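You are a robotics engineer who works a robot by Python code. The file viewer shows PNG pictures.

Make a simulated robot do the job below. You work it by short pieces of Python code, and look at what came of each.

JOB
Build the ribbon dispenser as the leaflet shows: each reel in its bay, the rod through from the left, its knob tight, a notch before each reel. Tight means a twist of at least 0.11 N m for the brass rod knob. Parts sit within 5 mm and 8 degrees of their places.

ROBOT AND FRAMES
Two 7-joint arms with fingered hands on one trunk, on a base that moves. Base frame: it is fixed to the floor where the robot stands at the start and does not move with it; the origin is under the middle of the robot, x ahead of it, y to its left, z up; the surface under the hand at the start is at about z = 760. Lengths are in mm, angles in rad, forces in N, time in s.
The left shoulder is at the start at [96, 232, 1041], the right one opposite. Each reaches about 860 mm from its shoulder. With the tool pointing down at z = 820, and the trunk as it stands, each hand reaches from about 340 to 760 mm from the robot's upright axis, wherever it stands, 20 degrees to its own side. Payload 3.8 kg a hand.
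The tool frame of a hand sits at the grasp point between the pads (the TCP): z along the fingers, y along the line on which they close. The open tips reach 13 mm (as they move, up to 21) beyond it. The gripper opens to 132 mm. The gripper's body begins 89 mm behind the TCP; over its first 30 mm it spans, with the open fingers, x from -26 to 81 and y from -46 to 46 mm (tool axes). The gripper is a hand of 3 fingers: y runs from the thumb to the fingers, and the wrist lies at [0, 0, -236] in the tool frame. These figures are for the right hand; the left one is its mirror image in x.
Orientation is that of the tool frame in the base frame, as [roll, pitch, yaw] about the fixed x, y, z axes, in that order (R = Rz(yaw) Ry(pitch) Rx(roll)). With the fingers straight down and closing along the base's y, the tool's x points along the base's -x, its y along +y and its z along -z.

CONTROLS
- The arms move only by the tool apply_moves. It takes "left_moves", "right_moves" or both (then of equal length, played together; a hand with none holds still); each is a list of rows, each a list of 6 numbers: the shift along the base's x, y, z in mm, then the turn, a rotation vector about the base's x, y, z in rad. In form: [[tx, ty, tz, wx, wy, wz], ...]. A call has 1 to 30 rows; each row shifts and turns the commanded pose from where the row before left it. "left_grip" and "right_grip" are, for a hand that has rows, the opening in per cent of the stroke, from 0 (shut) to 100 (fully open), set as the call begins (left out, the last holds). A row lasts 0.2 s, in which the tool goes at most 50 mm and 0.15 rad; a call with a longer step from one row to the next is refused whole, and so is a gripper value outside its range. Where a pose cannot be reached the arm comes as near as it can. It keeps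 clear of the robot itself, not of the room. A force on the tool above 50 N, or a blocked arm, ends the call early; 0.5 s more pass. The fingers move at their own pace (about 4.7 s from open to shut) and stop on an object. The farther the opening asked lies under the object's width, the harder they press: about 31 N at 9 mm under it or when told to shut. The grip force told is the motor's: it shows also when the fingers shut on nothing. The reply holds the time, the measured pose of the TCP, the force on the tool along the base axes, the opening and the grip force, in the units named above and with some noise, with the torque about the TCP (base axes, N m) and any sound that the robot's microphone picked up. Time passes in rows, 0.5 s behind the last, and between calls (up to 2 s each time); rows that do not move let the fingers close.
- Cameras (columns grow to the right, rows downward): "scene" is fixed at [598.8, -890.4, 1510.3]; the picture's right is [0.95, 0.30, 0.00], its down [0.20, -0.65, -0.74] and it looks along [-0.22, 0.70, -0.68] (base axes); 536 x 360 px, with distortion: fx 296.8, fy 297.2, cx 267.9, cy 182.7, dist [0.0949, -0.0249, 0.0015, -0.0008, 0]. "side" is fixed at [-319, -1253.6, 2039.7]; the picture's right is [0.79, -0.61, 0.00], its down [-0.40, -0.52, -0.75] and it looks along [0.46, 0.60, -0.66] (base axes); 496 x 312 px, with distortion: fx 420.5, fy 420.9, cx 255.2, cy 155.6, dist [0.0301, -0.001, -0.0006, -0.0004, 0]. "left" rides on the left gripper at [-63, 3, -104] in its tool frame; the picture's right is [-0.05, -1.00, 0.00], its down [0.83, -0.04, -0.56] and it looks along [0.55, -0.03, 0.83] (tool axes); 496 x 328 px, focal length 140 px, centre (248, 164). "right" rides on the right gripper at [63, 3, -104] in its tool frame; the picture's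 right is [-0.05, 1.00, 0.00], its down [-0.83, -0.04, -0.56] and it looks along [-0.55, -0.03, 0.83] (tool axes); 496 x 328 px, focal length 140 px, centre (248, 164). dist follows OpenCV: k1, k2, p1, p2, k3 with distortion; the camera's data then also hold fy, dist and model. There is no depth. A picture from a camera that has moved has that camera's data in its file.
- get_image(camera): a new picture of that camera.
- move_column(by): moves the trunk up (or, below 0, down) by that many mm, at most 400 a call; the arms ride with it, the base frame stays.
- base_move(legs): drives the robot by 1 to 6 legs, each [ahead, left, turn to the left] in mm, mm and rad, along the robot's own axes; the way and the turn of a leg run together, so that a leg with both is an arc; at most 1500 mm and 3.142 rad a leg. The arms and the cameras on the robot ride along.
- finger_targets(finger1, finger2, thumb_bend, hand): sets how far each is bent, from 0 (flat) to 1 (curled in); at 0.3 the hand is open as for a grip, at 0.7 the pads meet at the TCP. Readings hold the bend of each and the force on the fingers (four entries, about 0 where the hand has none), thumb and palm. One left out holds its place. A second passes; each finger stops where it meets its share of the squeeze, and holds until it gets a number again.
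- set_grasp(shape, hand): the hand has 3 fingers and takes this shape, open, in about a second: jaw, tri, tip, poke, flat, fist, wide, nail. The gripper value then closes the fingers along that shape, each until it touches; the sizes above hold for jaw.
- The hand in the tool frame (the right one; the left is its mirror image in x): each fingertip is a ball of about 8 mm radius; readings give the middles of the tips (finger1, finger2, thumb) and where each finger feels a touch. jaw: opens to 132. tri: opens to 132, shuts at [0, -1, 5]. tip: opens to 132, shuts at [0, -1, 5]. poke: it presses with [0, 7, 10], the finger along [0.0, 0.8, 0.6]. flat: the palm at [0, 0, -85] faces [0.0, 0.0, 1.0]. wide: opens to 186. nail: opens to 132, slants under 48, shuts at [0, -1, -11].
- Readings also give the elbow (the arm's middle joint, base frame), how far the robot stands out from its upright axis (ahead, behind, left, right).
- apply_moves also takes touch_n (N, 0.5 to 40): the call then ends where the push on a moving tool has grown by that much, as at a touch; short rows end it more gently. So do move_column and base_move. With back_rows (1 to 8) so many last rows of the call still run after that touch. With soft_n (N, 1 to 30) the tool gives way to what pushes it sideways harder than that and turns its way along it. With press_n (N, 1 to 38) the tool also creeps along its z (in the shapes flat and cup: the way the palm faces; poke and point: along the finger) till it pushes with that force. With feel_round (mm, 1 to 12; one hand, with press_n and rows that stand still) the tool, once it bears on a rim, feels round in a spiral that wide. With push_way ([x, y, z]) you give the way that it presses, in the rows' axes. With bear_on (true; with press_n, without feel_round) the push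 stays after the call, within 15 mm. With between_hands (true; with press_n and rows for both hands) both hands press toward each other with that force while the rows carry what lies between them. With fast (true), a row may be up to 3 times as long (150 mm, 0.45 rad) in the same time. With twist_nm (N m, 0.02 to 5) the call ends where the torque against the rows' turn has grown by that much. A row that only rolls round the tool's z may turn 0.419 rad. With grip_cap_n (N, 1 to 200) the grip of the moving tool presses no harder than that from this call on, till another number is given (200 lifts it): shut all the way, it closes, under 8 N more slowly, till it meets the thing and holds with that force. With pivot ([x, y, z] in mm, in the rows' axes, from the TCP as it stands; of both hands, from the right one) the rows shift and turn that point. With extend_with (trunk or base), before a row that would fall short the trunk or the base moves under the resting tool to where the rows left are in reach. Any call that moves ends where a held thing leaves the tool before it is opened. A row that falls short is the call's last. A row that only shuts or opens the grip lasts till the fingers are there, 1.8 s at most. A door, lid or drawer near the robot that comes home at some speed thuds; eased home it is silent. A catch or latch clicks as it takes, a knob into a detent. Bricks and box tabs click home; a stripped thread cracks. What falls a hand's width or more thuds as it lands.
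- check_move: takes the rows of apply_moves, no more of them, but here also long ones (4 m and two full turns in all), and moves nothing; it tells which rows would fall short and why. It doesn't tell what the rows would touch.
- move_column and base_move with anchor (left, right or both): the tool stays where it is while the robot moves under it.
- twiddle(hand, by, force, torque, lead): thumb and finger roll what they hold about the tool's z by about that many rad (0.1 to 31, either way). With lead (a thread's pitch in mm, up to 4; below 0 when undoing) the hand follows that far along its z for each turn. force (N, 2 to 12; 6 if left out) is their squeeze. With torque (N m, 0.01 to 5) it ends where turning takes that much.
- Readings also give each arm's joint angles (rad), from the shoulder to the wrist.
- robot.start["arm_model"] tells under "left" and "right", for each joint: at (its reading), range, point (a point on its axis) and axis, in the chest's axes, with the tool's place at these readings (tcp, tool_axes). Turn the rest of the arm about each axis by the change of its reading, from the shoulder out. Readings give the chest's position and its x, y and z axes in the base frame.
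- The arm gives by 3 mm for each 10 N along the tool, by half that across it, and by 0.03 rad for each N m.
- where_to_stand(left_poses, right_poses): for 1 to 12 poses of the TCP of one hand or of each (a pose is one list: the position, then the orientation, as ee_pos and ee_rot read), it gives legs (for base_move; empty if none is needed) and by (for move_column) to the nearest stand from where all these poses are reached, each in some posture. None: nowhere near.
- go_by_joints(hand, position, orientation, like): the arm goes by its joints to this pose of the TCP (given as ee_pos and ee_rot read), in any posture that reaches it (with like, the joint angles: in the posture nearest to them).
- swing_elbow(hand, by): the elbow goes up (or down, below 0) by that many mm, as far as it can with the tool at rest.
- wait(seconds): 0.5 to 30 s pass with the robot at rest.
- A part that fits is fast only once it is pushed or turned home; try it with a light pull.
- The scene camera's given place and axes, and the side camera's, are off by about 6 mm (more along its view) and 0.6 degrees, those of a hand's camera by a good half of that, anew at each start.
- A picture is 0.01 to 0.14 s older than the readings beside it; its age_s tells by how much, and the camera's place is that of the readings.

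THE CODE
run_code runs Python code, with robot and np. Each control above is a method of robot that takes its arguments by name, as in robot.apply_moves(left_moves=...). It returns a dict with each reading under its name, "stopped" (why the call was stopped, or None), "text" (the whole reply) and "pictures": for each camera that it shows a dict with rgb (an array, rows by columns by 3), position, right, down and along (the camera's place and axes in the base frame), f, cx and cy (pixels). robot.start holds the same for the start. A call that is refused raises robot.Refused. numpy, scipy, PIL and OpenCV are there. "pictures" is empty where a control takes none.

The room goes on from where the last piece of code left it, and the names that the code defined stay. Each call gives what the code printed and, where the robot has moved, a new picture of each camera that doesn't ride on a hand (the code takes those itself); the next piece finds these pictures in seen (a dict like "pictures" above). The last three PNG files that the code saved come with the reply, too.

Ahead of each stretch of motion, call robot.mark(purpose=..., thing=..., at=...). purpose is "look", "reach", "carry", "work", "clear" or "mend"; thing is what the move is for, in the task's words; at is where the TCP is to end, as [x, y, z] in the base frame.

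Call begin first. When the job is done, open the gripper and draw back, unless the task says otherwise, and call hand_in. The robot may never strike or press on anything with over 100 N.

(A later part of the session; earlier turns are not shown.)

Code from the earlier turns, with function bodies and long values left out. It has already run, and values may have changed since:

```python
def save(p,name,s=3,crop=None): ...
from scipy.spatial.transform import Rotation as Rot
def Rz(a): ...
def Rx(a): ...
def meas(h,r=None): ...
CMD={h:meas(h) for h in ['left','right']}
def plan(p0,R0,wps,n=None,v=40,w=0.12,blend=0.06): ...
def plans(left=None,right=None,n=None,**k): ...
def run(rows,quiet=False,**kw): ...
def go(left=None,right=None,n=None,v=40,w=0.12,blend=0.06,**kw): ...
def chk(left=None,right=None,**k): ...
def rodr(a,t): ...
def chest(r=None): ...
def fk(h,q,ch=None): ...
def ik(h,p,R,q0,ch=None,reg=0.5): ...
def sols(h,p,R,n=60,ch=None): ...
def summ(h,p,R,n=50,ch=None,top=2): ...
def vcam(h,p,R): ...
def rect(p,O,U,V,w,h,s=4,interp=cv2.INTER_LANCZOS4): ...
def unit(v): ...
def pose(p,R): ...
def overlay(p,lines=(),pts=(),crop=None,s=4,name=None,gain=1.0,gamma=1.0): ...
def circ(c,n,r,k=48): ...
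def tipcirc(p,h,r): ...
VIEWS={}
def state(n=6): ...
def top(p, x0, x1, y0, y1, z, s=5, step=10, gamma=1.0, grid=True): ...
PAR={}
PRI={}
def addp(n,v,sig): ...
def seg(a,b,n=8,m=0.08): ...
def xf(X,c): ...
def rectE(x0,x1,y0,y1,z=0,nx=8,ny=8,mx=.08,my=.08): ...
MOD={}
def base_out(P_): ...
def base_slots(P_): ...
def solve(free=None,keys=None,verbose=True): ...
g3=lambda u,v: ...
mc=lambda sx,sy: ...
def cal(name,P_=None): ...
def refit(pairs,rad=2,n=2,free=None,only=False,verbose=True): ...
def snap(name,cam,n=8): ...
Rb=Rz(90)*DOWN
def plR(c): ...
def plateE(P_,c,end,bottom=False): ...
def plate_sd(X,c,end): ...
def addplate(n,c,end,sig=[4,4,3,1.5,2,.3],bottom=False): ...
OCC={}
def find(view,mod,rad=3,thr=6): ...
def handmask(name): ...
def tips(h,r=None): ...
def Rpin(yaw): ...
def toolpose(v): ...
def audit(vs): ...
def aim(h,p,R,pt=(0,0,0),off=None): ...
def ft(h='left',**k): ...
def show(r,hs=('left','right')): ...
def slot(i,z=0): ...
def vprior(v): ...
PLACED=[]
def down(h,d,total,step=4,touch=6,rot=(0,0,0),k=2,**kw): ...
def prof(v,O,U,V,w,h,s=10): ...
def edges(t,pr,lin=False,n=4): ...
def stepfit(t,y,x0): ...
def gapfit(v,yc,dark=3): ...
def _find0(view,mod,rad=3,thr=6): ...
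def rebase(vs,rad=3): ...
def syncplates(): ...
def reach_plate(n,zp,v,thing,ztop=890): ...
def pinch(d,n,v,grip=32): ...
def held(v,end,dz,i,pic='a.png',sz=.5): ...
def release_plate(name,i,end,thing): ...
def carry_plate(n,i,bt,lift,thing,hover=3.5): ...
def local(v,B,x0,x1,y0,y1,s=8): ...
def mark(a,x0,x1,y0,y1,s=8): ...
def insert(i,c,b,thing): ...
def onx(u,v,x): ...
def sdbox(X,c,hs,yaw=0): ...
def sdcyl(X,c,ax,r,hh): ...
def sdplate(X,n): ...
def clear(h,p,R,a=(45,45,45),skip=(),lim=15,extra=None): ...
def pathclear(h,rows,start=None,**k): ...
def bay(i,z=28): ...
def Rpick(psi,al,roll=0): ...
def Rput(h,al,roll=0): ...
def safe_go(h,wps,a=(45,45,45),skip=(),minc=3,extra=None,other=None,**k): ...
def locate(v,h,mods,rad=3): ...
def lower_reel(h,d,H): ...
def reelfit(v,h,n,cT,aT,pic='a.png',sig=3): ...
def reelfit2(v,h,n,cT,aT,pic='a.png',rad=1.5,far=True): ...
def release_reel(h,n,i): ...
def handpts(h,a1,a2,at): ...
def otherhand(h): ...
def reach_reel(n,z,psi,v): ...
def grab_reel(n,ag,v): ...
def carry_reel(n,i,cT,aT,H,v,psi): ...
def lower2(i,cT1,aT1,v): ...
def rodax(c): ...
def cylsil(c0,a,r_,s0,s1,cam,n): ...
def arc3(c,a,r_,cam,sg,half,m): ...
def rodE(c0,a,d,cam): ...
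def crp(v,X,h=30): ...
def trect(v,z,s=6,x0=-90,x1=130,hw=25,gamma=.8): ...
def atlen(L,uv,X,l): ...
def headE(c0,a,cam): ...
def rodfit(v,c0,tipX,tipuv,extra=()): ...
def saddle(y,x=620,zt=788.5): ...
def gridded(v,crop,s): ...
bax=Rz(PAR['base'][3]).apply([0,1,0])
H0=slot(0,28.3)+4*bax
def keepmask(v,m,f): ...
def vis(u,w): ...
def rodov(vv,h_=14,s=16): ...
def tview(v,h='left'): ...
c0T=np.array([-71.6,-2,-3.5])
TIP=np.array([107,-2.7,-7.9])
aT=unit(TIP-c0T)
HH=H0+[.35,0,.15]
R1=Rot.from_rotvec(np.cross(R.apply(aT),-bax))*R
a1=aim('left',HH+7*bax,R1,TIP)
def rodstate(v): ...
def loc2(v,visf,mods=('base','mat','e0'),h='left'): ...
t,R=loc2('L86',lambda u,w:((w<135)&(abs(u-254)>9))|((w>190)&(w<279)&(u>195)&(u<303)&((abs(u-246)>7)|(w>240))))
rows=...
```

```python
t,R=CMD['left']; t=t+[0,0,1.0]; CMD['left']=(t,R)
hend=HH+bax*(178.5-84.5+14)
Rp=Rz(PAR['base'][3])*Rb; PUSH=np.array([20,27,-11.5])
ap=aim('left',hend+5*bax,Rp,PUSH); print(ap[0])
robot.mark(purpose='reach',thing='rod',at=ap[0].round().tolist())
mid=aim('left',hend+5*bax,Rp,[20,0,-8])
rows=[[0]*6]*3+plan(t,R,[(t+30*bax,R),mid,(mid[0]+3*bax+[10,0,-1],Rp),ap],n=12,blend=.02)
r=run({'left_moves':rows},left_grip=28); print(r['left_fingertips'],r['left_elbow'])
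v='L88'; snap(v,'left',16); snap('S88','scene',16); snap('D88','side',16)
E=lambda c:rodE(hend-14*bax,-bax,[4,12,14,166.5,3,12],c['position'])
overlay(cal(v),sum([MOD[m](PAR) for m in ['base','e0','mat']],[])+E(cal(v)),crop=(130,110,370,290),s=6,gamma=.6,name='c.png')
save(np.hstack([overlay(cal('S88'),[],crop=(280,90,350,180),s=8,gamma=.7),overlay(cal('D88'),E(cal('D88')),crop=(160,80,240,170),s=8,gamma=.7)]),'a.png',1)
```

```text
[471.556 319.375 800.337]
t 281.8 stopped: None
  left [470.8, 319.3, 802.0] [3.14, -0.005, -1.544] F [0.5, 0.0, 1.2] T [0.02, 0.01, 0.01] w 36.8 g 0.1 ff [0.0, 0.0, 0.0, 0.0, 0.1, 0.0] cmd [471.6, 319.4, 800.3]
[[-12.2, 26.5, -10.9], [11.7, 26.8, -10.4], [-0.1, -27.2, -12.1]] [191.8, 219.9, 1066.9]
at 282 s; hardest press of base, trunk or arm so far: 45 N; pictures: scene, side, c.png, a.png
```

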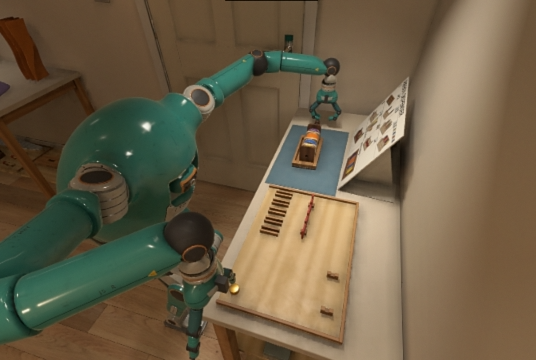

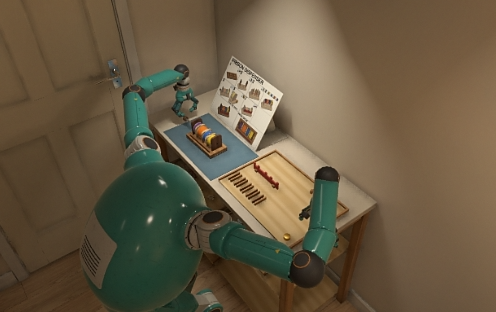

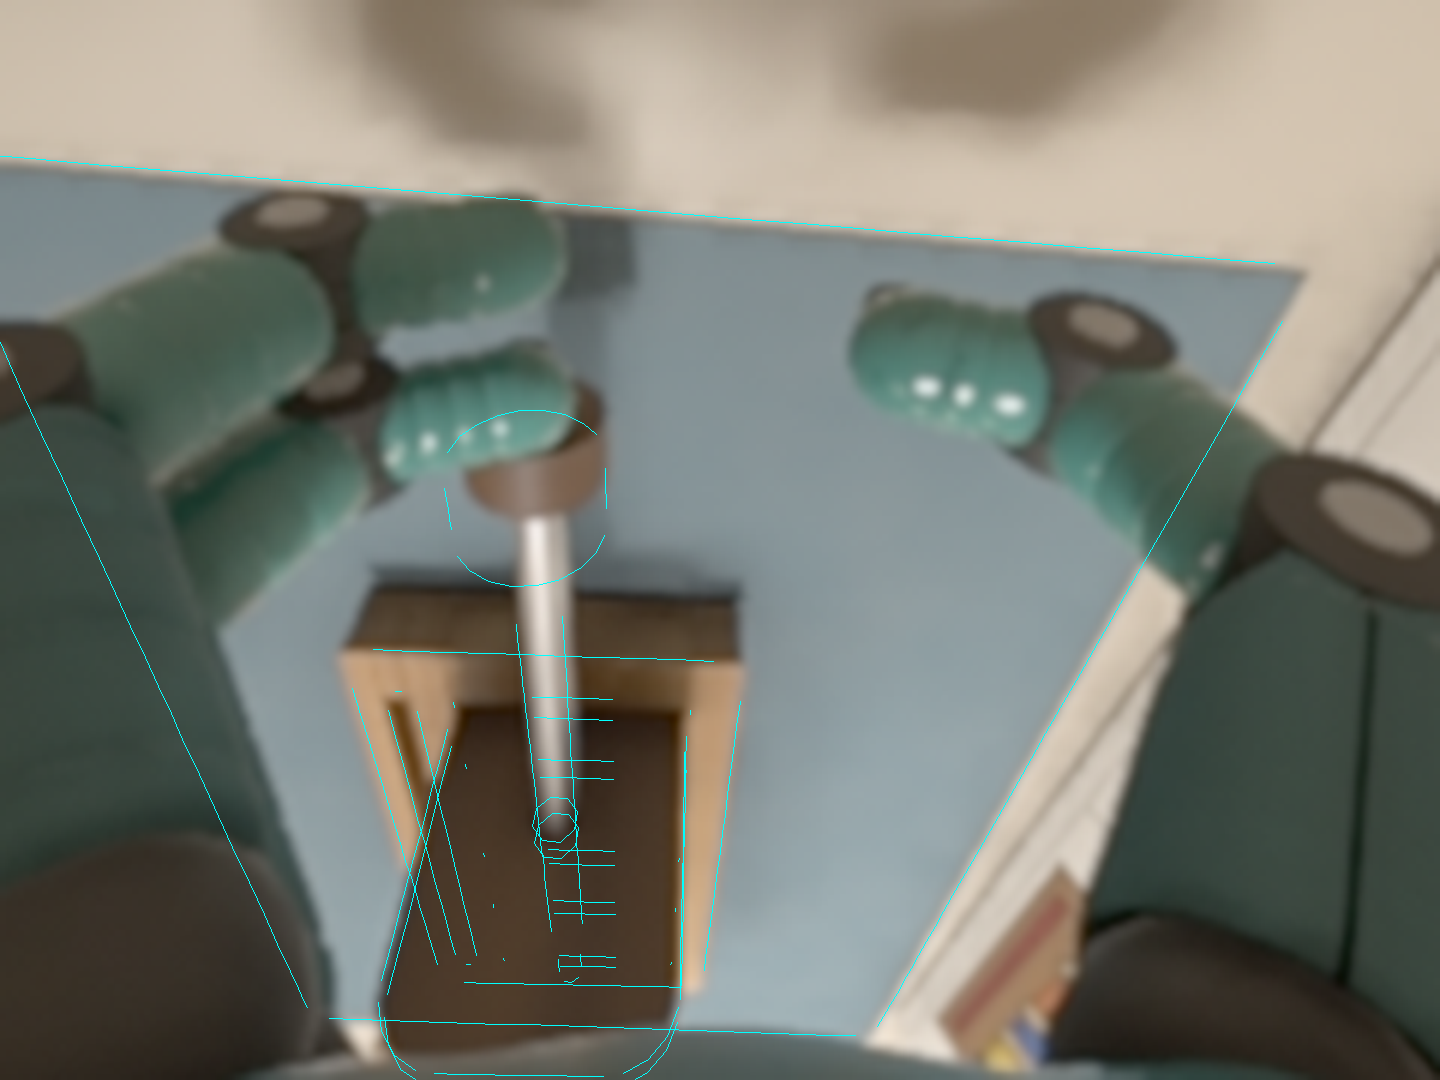

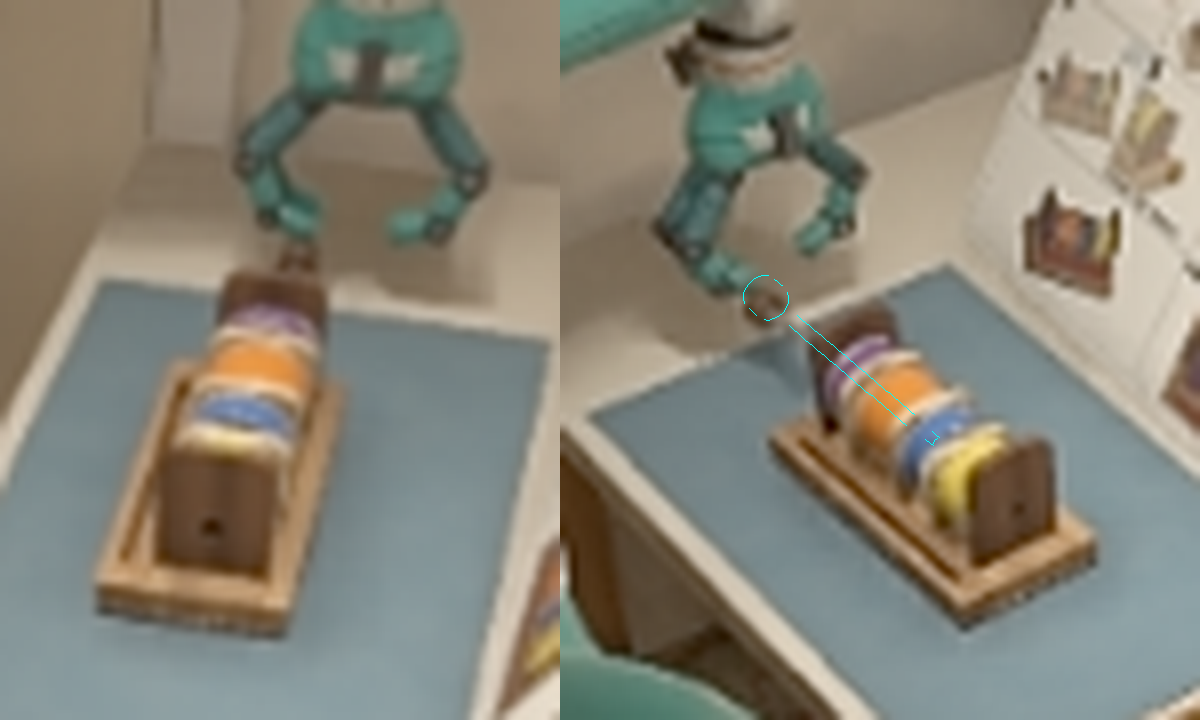

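```python
v='L88'
t,R=loc2(v,lambda u,w:((w<165)&(u>240))|((w>200)&(w<283)&(u>182)&(u<320)&((abs(u-222)>7)|(w>255))))
c=cal(v); addp('hd',[*(hend-14*bax+[0,0,-10])],[3,3,6])
def hdE(P_):
    c0=P_['hd']; a=unit(HH-[0,0,1]-c0); return cylsil(c0,a,12,-13,-3,c['position'],8)+[arc3(c0-2*a,a,12,c['position'],1,75,16),arc3(c0-14*a,a,12,c['position'],1,75,16),arc3(c0-14*a,a,12,c['position'],-1,85,16)]
MOD['hd']=hdE
for it in range(4):
    find(v,'hd',2,3); keepmask(v,'hd',lambda u,w:((u>228)|(w>191))&(abs(u-220.5)>5)); solve(free=['hd'],keys=[(v,'hd')],verbose=it==3)
print(PAR['hd']-(hend-14*bax))
overlay(c,hdE(PAR),crop=(195,160,245,210),s=14,gamma=.6,name='c.png')
save(np.hstack([overlay(cal(q),[],crop=(292,118,328,162),s=18,gamma=.7) for q in('S87','S88')]),'a.png',1)
save(np.hstack([overlay(cal(q),[],crop=(184,114,230,160),s=15,gamma=.7) for q in('D85','D88')]),'b.png',1)
```

```text
L88/base:24:0.16 L88/mat:24:0.09 L88/e0:11:0.38
[471.134 319.532 801.213] -read [ 0.334  0.232 -0.787] -cmd [-0.422  0.156  0.876] [-0.262  0.009 -0.077]
L88/hd:26:0.10
hd [445.58, 280.17, 801.51] +- [0.16, 1.27, 1.05]
[ -0.111   0.554 -10.329]
at 282 s; hardest press of base, trunk or arm so far: 45 N; pictures: c.png, a.png, b.png
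```

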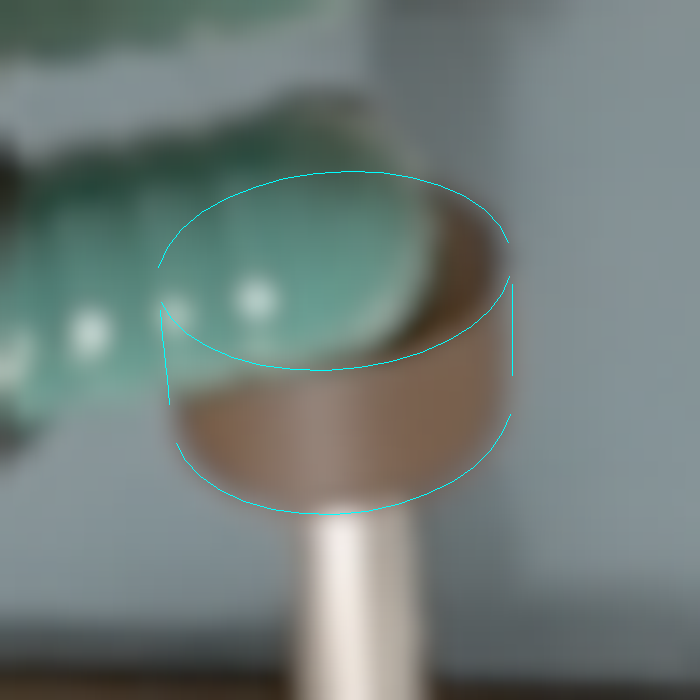

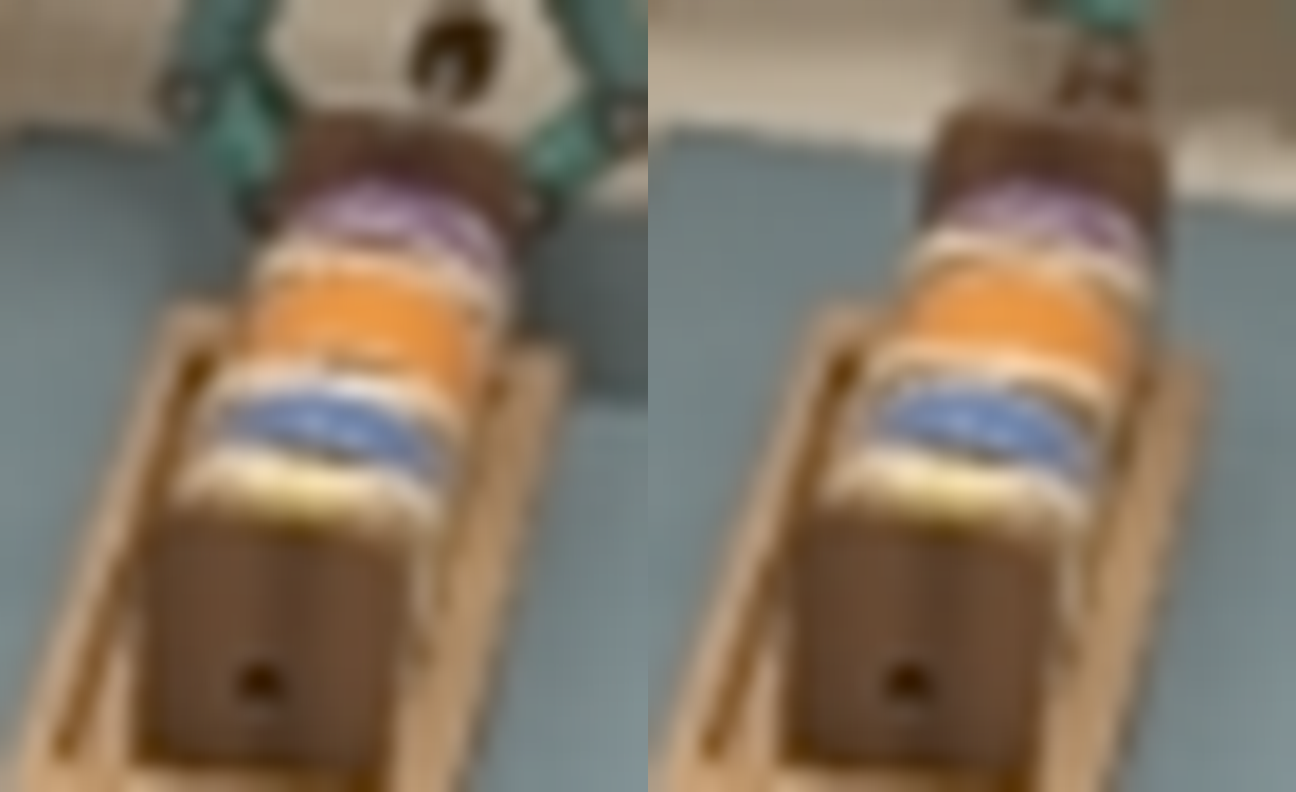

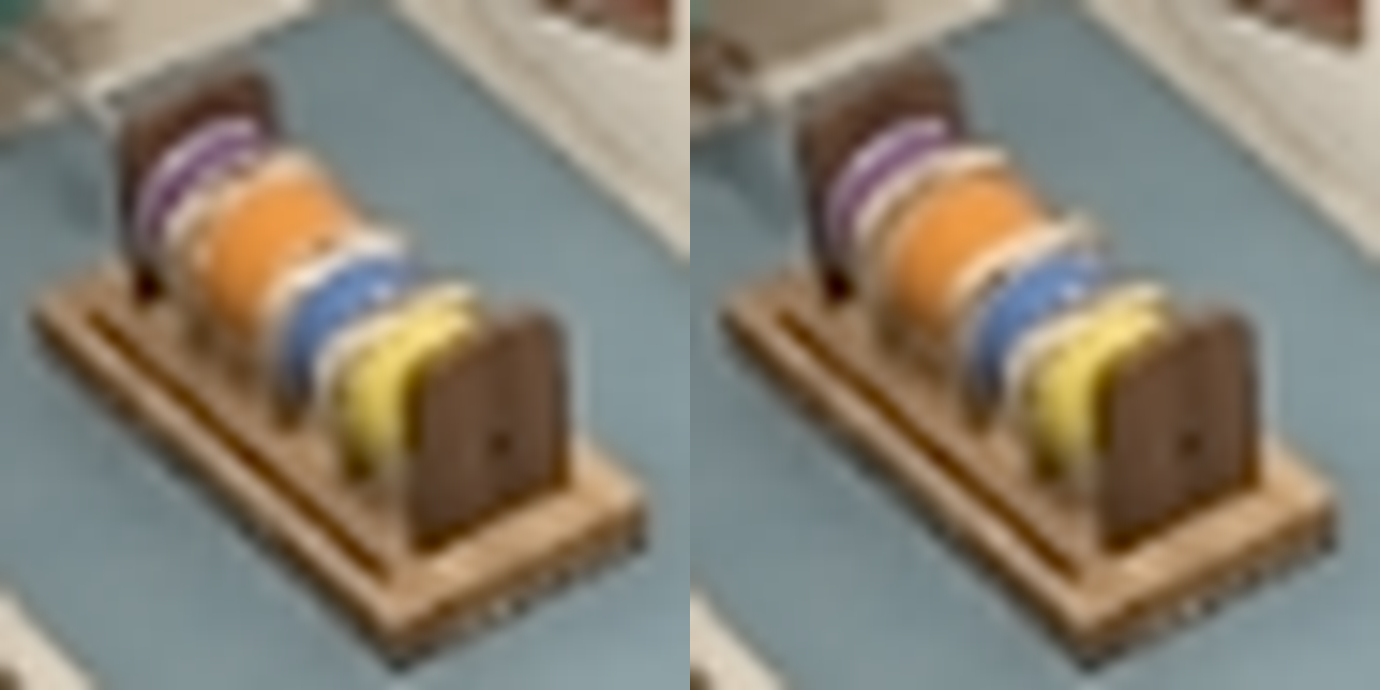

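```python
CMD['left']=(t,R)
c0=np.array([445.6,279.5,801.0]); a=unit(HH-[0,0,1]-c0); Rg=Rot.from_rotvec(np.cross(Rp.apply([1,0,0]),a))*Rp
ag=aim('left',c0+23*a,Rg,[0,-1.3,-6.7]); m1=(ag[0]-60*a+[0,0,3],Rg)
robot.mark(purpose='mend',thing='rod',at=ag[0].round().tolist())
r=go(left=[m1,ag],v=14,blend=.04); v='L89'; snap(v,'left',16)
t,R=loc2(v,lambda u,w:((w<120)&(abs(u-254)>22))|((w>190)&(w<279)&(u>180)&(u<318)&((abs(u-246)>7)|(w>235))))
print('hole in tool',R.inv().apply(HH-[0,0,1]-t),'head',R.inv().apply(c0-t))
save(np.vstack([trect('L81',-6,s=7,hw=16),trect(v,-6.7,s=7,hw=16)]),'b.png',1)
overlay(cal(v),rodE(c0,a,[4,12,14,94,3,0.1],cal(v)['position']),crop=(190,90,310,250),s=7,gamma=.55,name='c.png')
```

```text
t 283.9 stopped: None
  left [445.6, 256.2, 796.4] [3.139, -0.101, -1.538] F [0.8, -0.2, 0.5] T [0.03, 0.0, 0.0] w 36.8 g 0.1 ff [0.0, 0.0, 0.0, 0.0, 0.1, 0.1] cmd [445.0, 255.9, 796.7]
L89/base:30:0.06 L89/mat:38:0.10 L89/e0:46:0.70
[445.827 256.188 795.545] -read [ 0.227 -0.012 -0.855] -cmd [ 0.824  0.288 -1.188] [0.132 0.036 0.16 ]
hole in tool [71.772 -0.262 -8.034] head [-22.631  -0.53   -7.798]
at 284 s; hardest press of base, trunk or arm so far: 45 N; pictures: scene, side, b.png, c.png
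```

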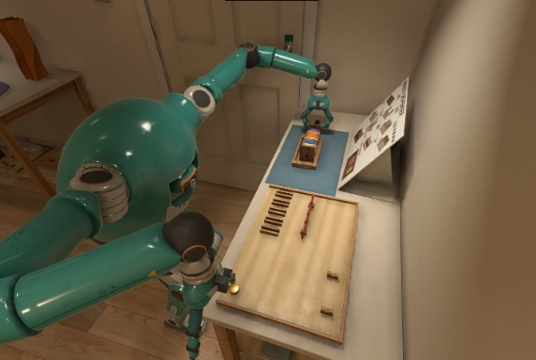

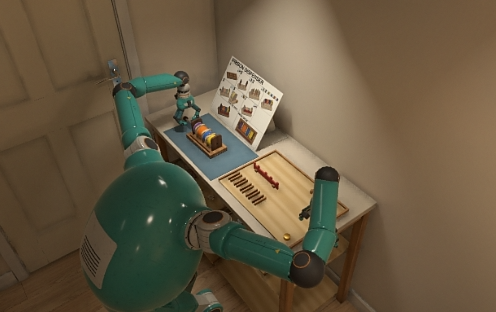

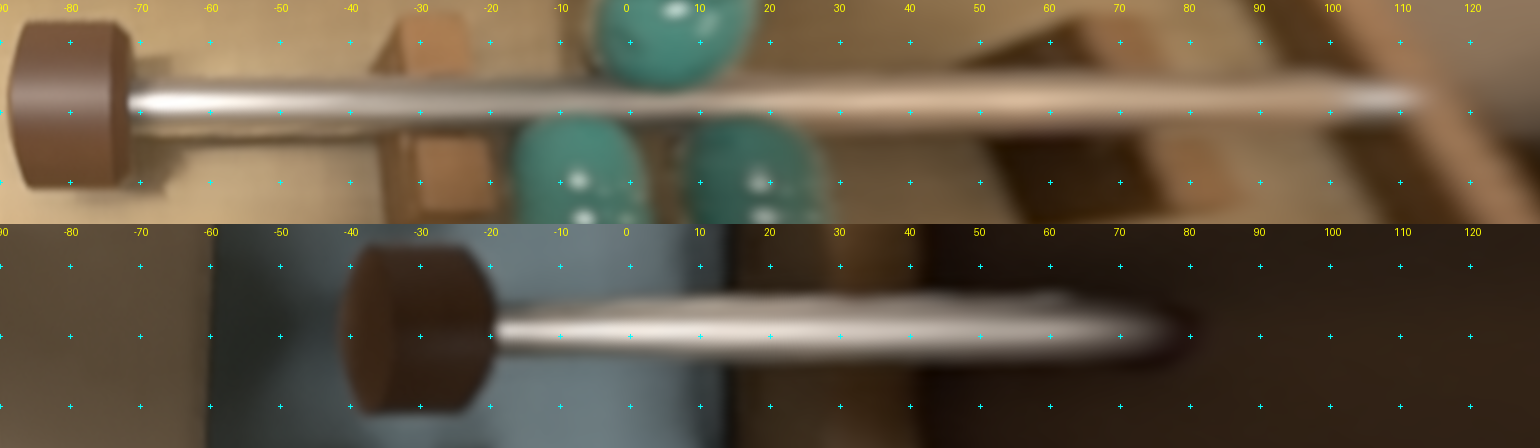

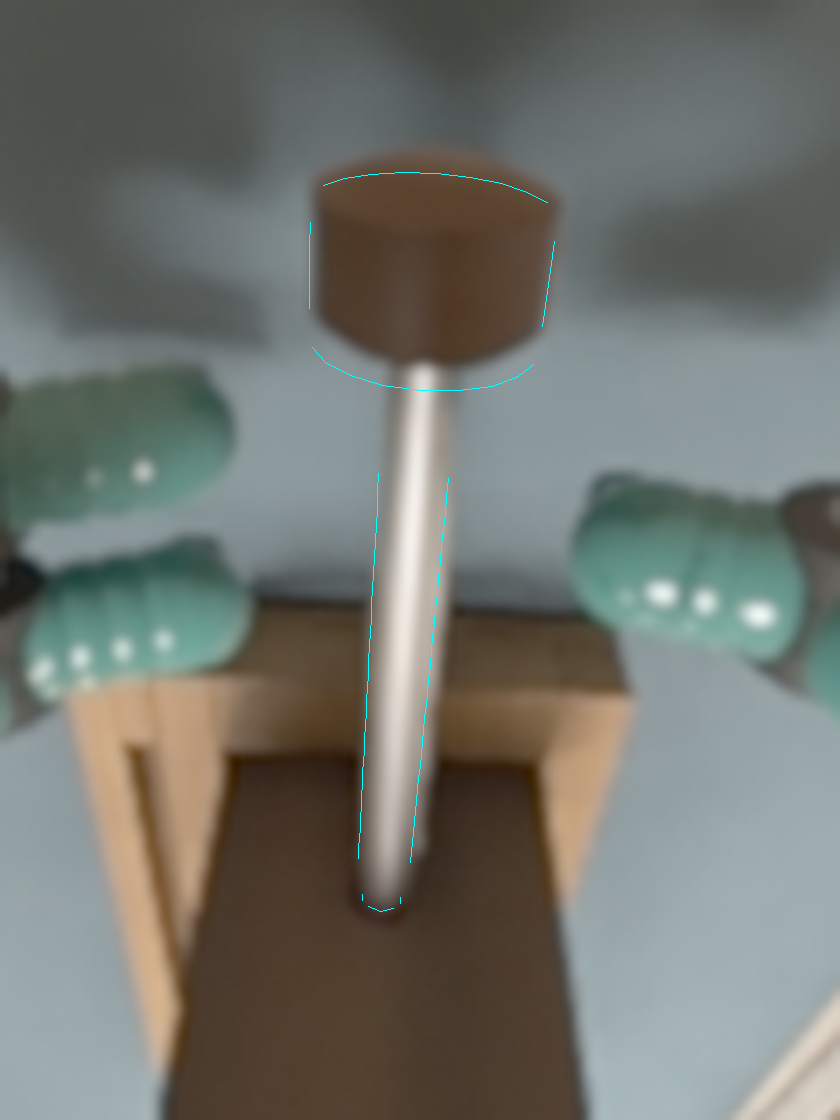

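```python
CMD['left']=(t,R)
r=run({'left_moves':[[0,0,1.7,0,0,0]]+[[0]*6]*10},left_grip=0,grip_cap_n=8); print(r['left_fingertips'])
v='L90'; snap(v,'left',12)
save(np.vstack([trect('L89',-8,s=7,hw=16),trect(v,-6,s=7,hw=16)]),'b.png',1)
overlay(cal(v),[],crop=(170,90,330,270),s=6,gamma=.55,name='c.png')
```

```text
t 286.2 stopped: None
  left [445.2, 255.1, 797.7] [3.139, -0.102, -1.539] F [-0.1, -0.1, 0.4] T [-0.01, 0.01, -0.07] w 0.1 g 8.2 ff [3.8, 3.6, 0.1, 0.0, 7.0, 0.1] cmd [445.8, 256.2, 797.2]
  > left_mean force: [-0.2, -0.16, 0.31]
  > left_touch: [[-7.3, 1.3, -2.8], [15.2, 1.2, -3.0], [-4.1, -6.9, -3.4]]
  > right_mean force: [0.16, 0.0, 0.0]
[[-11.8, 4.9, -9.6], [11.5, 6.6, -10.2], [-0.7, -11.8, -11.4]]
at 286 s; hardest press of base, trunk or arm so far: 45 N; pictures: scene, side, b.png, c.png
```

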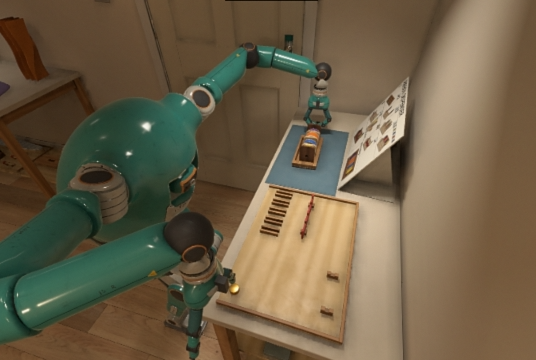

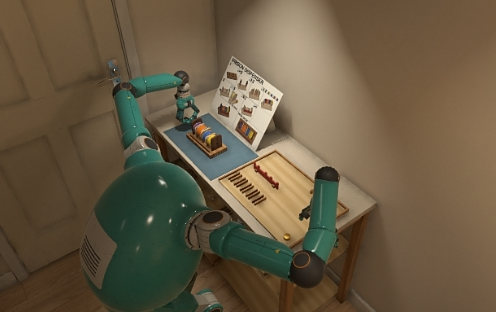

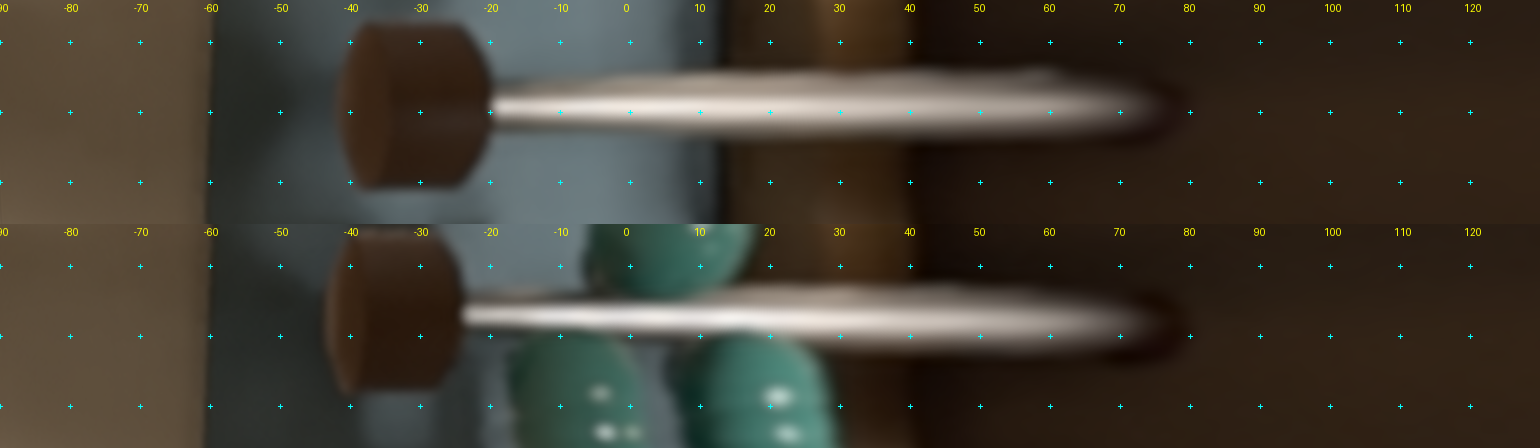

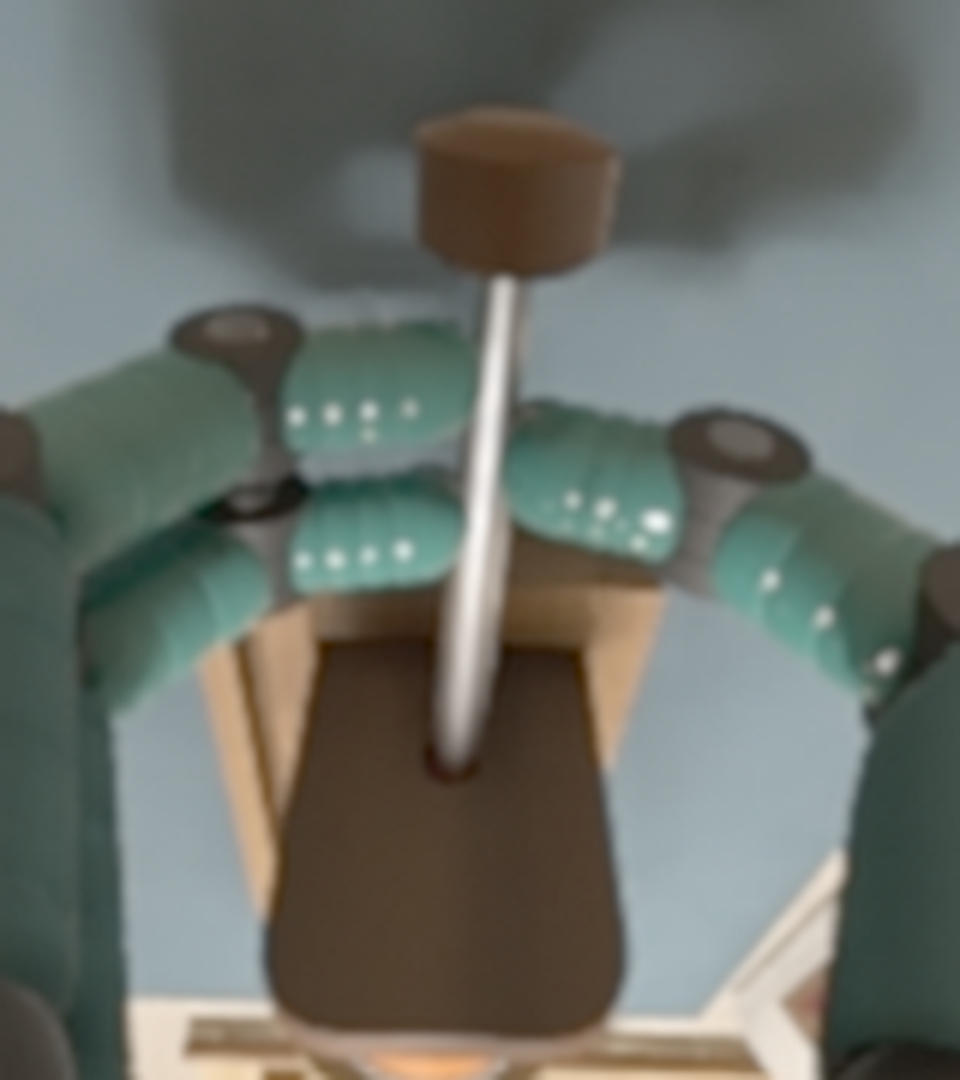

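```python
t,R=loc2('L90',lambda u,w:((w<120)&(abs(u-254)>22))|((w>194)&(w<279)&(u>198)&(u<300)&((abs(u-246)>7)|(w>235))),mods=('base','mat'))
CMD['left']=(t,R); G=np.array([0,-2.8,-3.2]); hT=R.inv().apply(HH-[0,0,1]-t); print(hT); aT=unit(hT-G)
R1=Rot.from_rotvec(np.cross(R.apply(aT),-bax))*R; a1=aim('left',HH-[0,0,.5],R1,hT)
robot.mark(purpose='mend',thing='rod',at=a1[0].round().tolist())
r=go(left=[a1],n=7,touch_n=3.5); print(r['left_fingertips'])
v='L91'; snap(v,'left',12); snap('S91','scene',16); snap('D91','side',16)
save(np.vstack([trect(q,-3.5,s=7,hw=16) for q in('L90',v)]),'c.png',1)
save(np.hstack([overlay(cal(q),[],crop=(292,118,328,162),s=13,gamma=.7) for q in('S87','S88','S91')]),'a.png',1)
save(np.hstack([overlay(cal(q),[],crop=(184,114,230,160),s=11,gamma=.7) for q in('D85','D88','D91')]),'b.png',1)
```

```text
L90/base:22:0.16 L90/mat:35:0.18
[445.761 256.038 797.08 ] -read [ 0.561  0.938 -0.62 ] -cmd [-0.067 -0.15  -0.164] [-0.026  0.092 -0.079]
[71.471 -0.409 -6.493]
t 288.0 stopped: None
  left [443.1, 257.3, 809.4] [3.141, 0.045, -1.515] F [-0.6, -0.2, -0.4] T [0.01, 0.0, -0.07] w 0.1 g 7.6 ff [4.3, 3.3, 0.0, 0.0, 7.1, 0.0] cmd [443.5, 257.2, 808.1]
  > left_touch: [[-7.1, 0.9, -2.8], [15.4, 1.0, -2.7], [-4.1, -7.1, -3.2]]
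[[-11.8, 4.9, -9.6], [11.5, 6.6, -10.2], [-0.2, -13.5, -11.7]]
at 288 s; hardest press of base, trunk or arm so far: 45 N; pictures: scene, side, c.png, a.png, b.png
```

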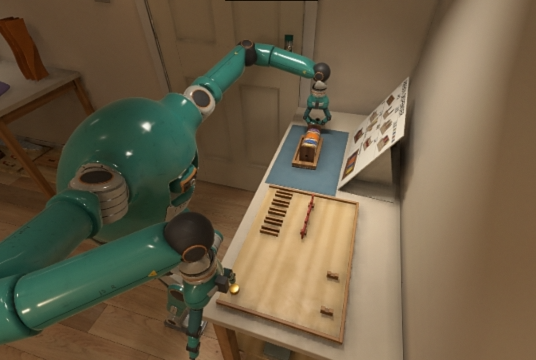

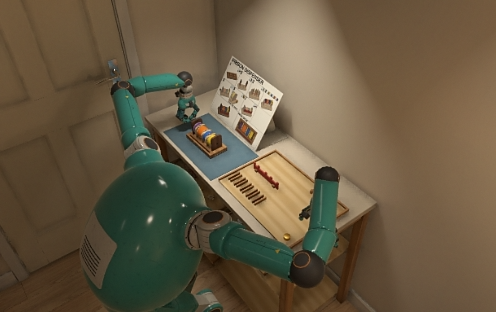

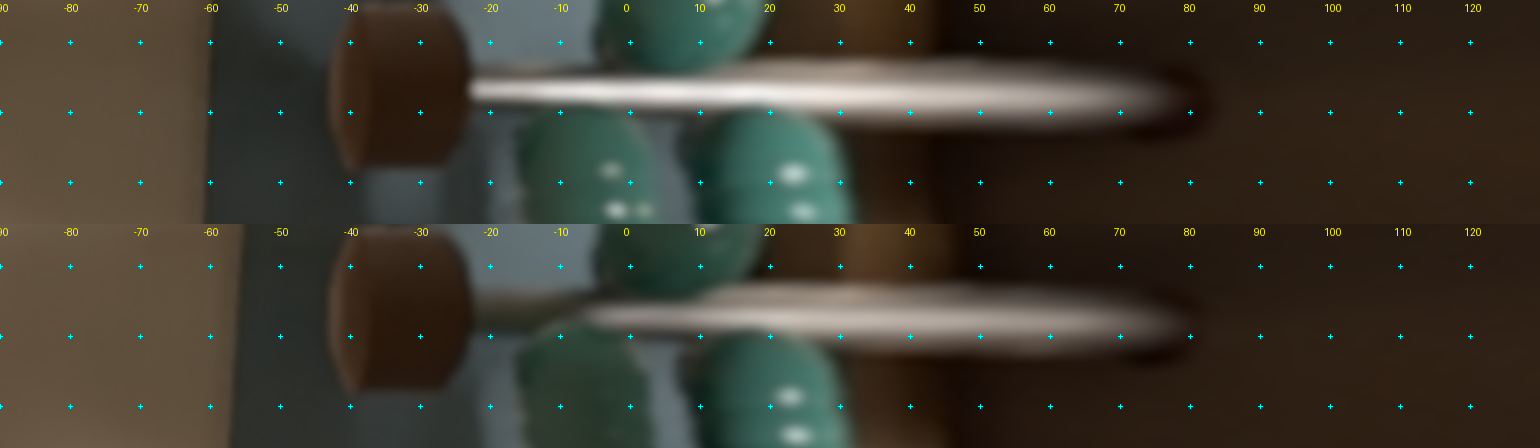

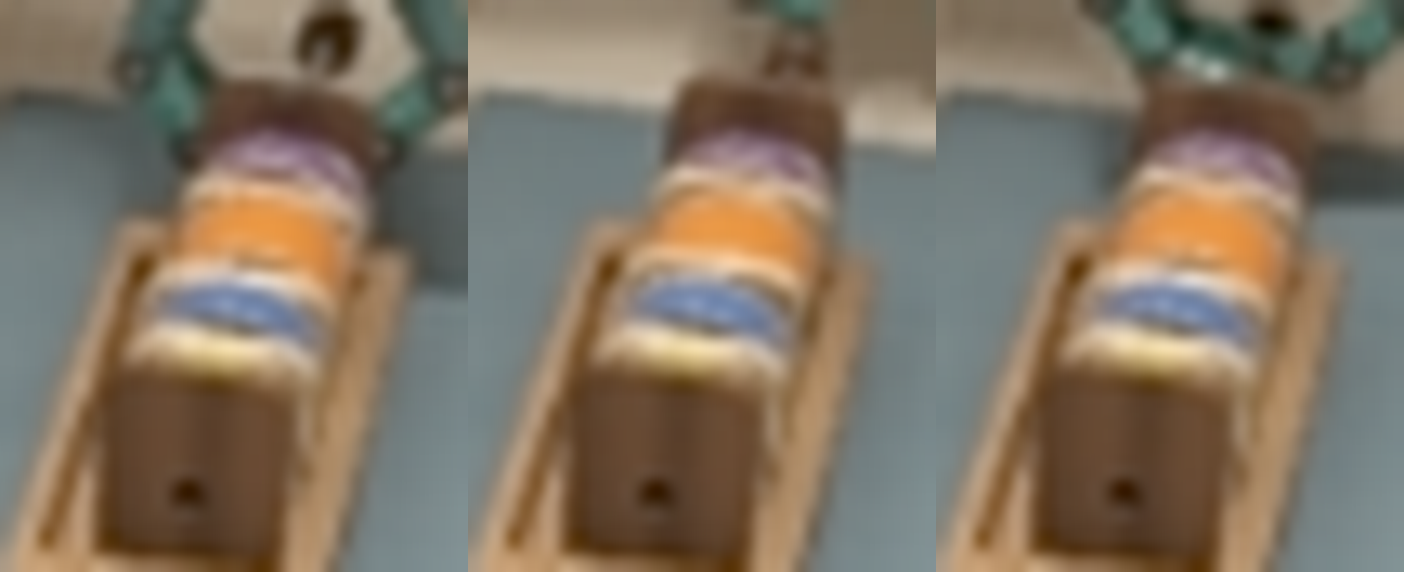

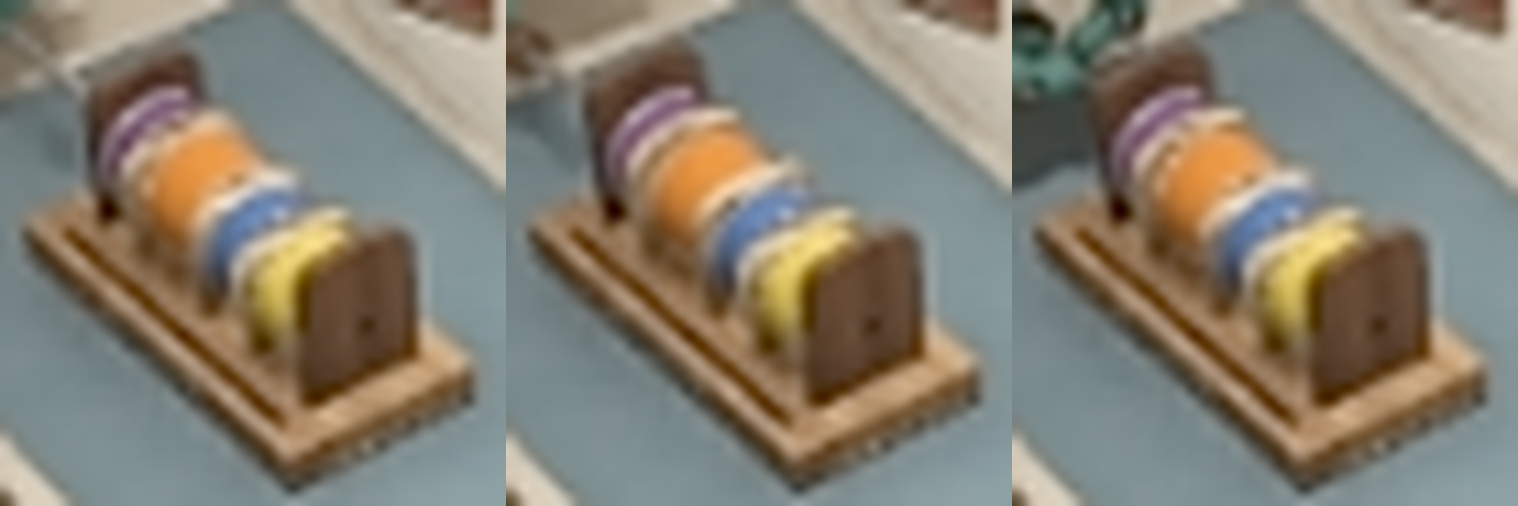

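```python
robot.mark(purpose='work',thing='rod',at=(CMD['left'][0]-47*bax).round().tolist())
rows=[[*map(float,-k*bax),0,0,0] for k in [1.5,2,2.5,3,3,3,3,3,3,3,2.5,2.5,2.5,2.5,2.5,2.5,2,2,1]]
r=run({'left_moves':rows},touch_n=3); print(r['left_fingertips'])
v='L92'; snap(v,'left',12); snap('S92','scene',16); snap('D92','side',16)
save(np.vstack([trect(q,-3.5,s=7,hw=16) for q in('L91',v)]),'c.png',1)
save(np.hstack([overlay(cal(q),[],crop=(292,118,328,162),s=13,gamma=.7) for q in('S91','S92')]+[overlay(cal('D92'),[],crop=(184,116,230,160),s=13,gamma=.7)]),'a.png',1)
overlay(cal(v),[],crop=(170,90,330,285),s=6,gamma=.55,name='b.png')
```

```text
t 291.8 stopped: stopped in row 16 (left hand): the force on the tool changed by as much as was asked; the commanded pose now lies on the row's line, as far along as the tool got
  left [444.1, 220.0, 810.5] [-3.141, 0.046, -1.505] F [0.4, -0.8, 0.3] T [-0.04, 0.01, -0.02] w 0.1 g 7.9 ff [0.0, 0.0, 0.1, 0.0, 0.0, 0.0] cmd [444.1, 220.0, 810.5]
[[-12.6, 2.0, -13.4], [11.7, 2.7, -13.5], [-0.5, -7.7, -13.8]]
at 292 s; hardest press of base, trunk or arm so far: 45 N; pictures: scene, side, c.png, a.png, b.png
```

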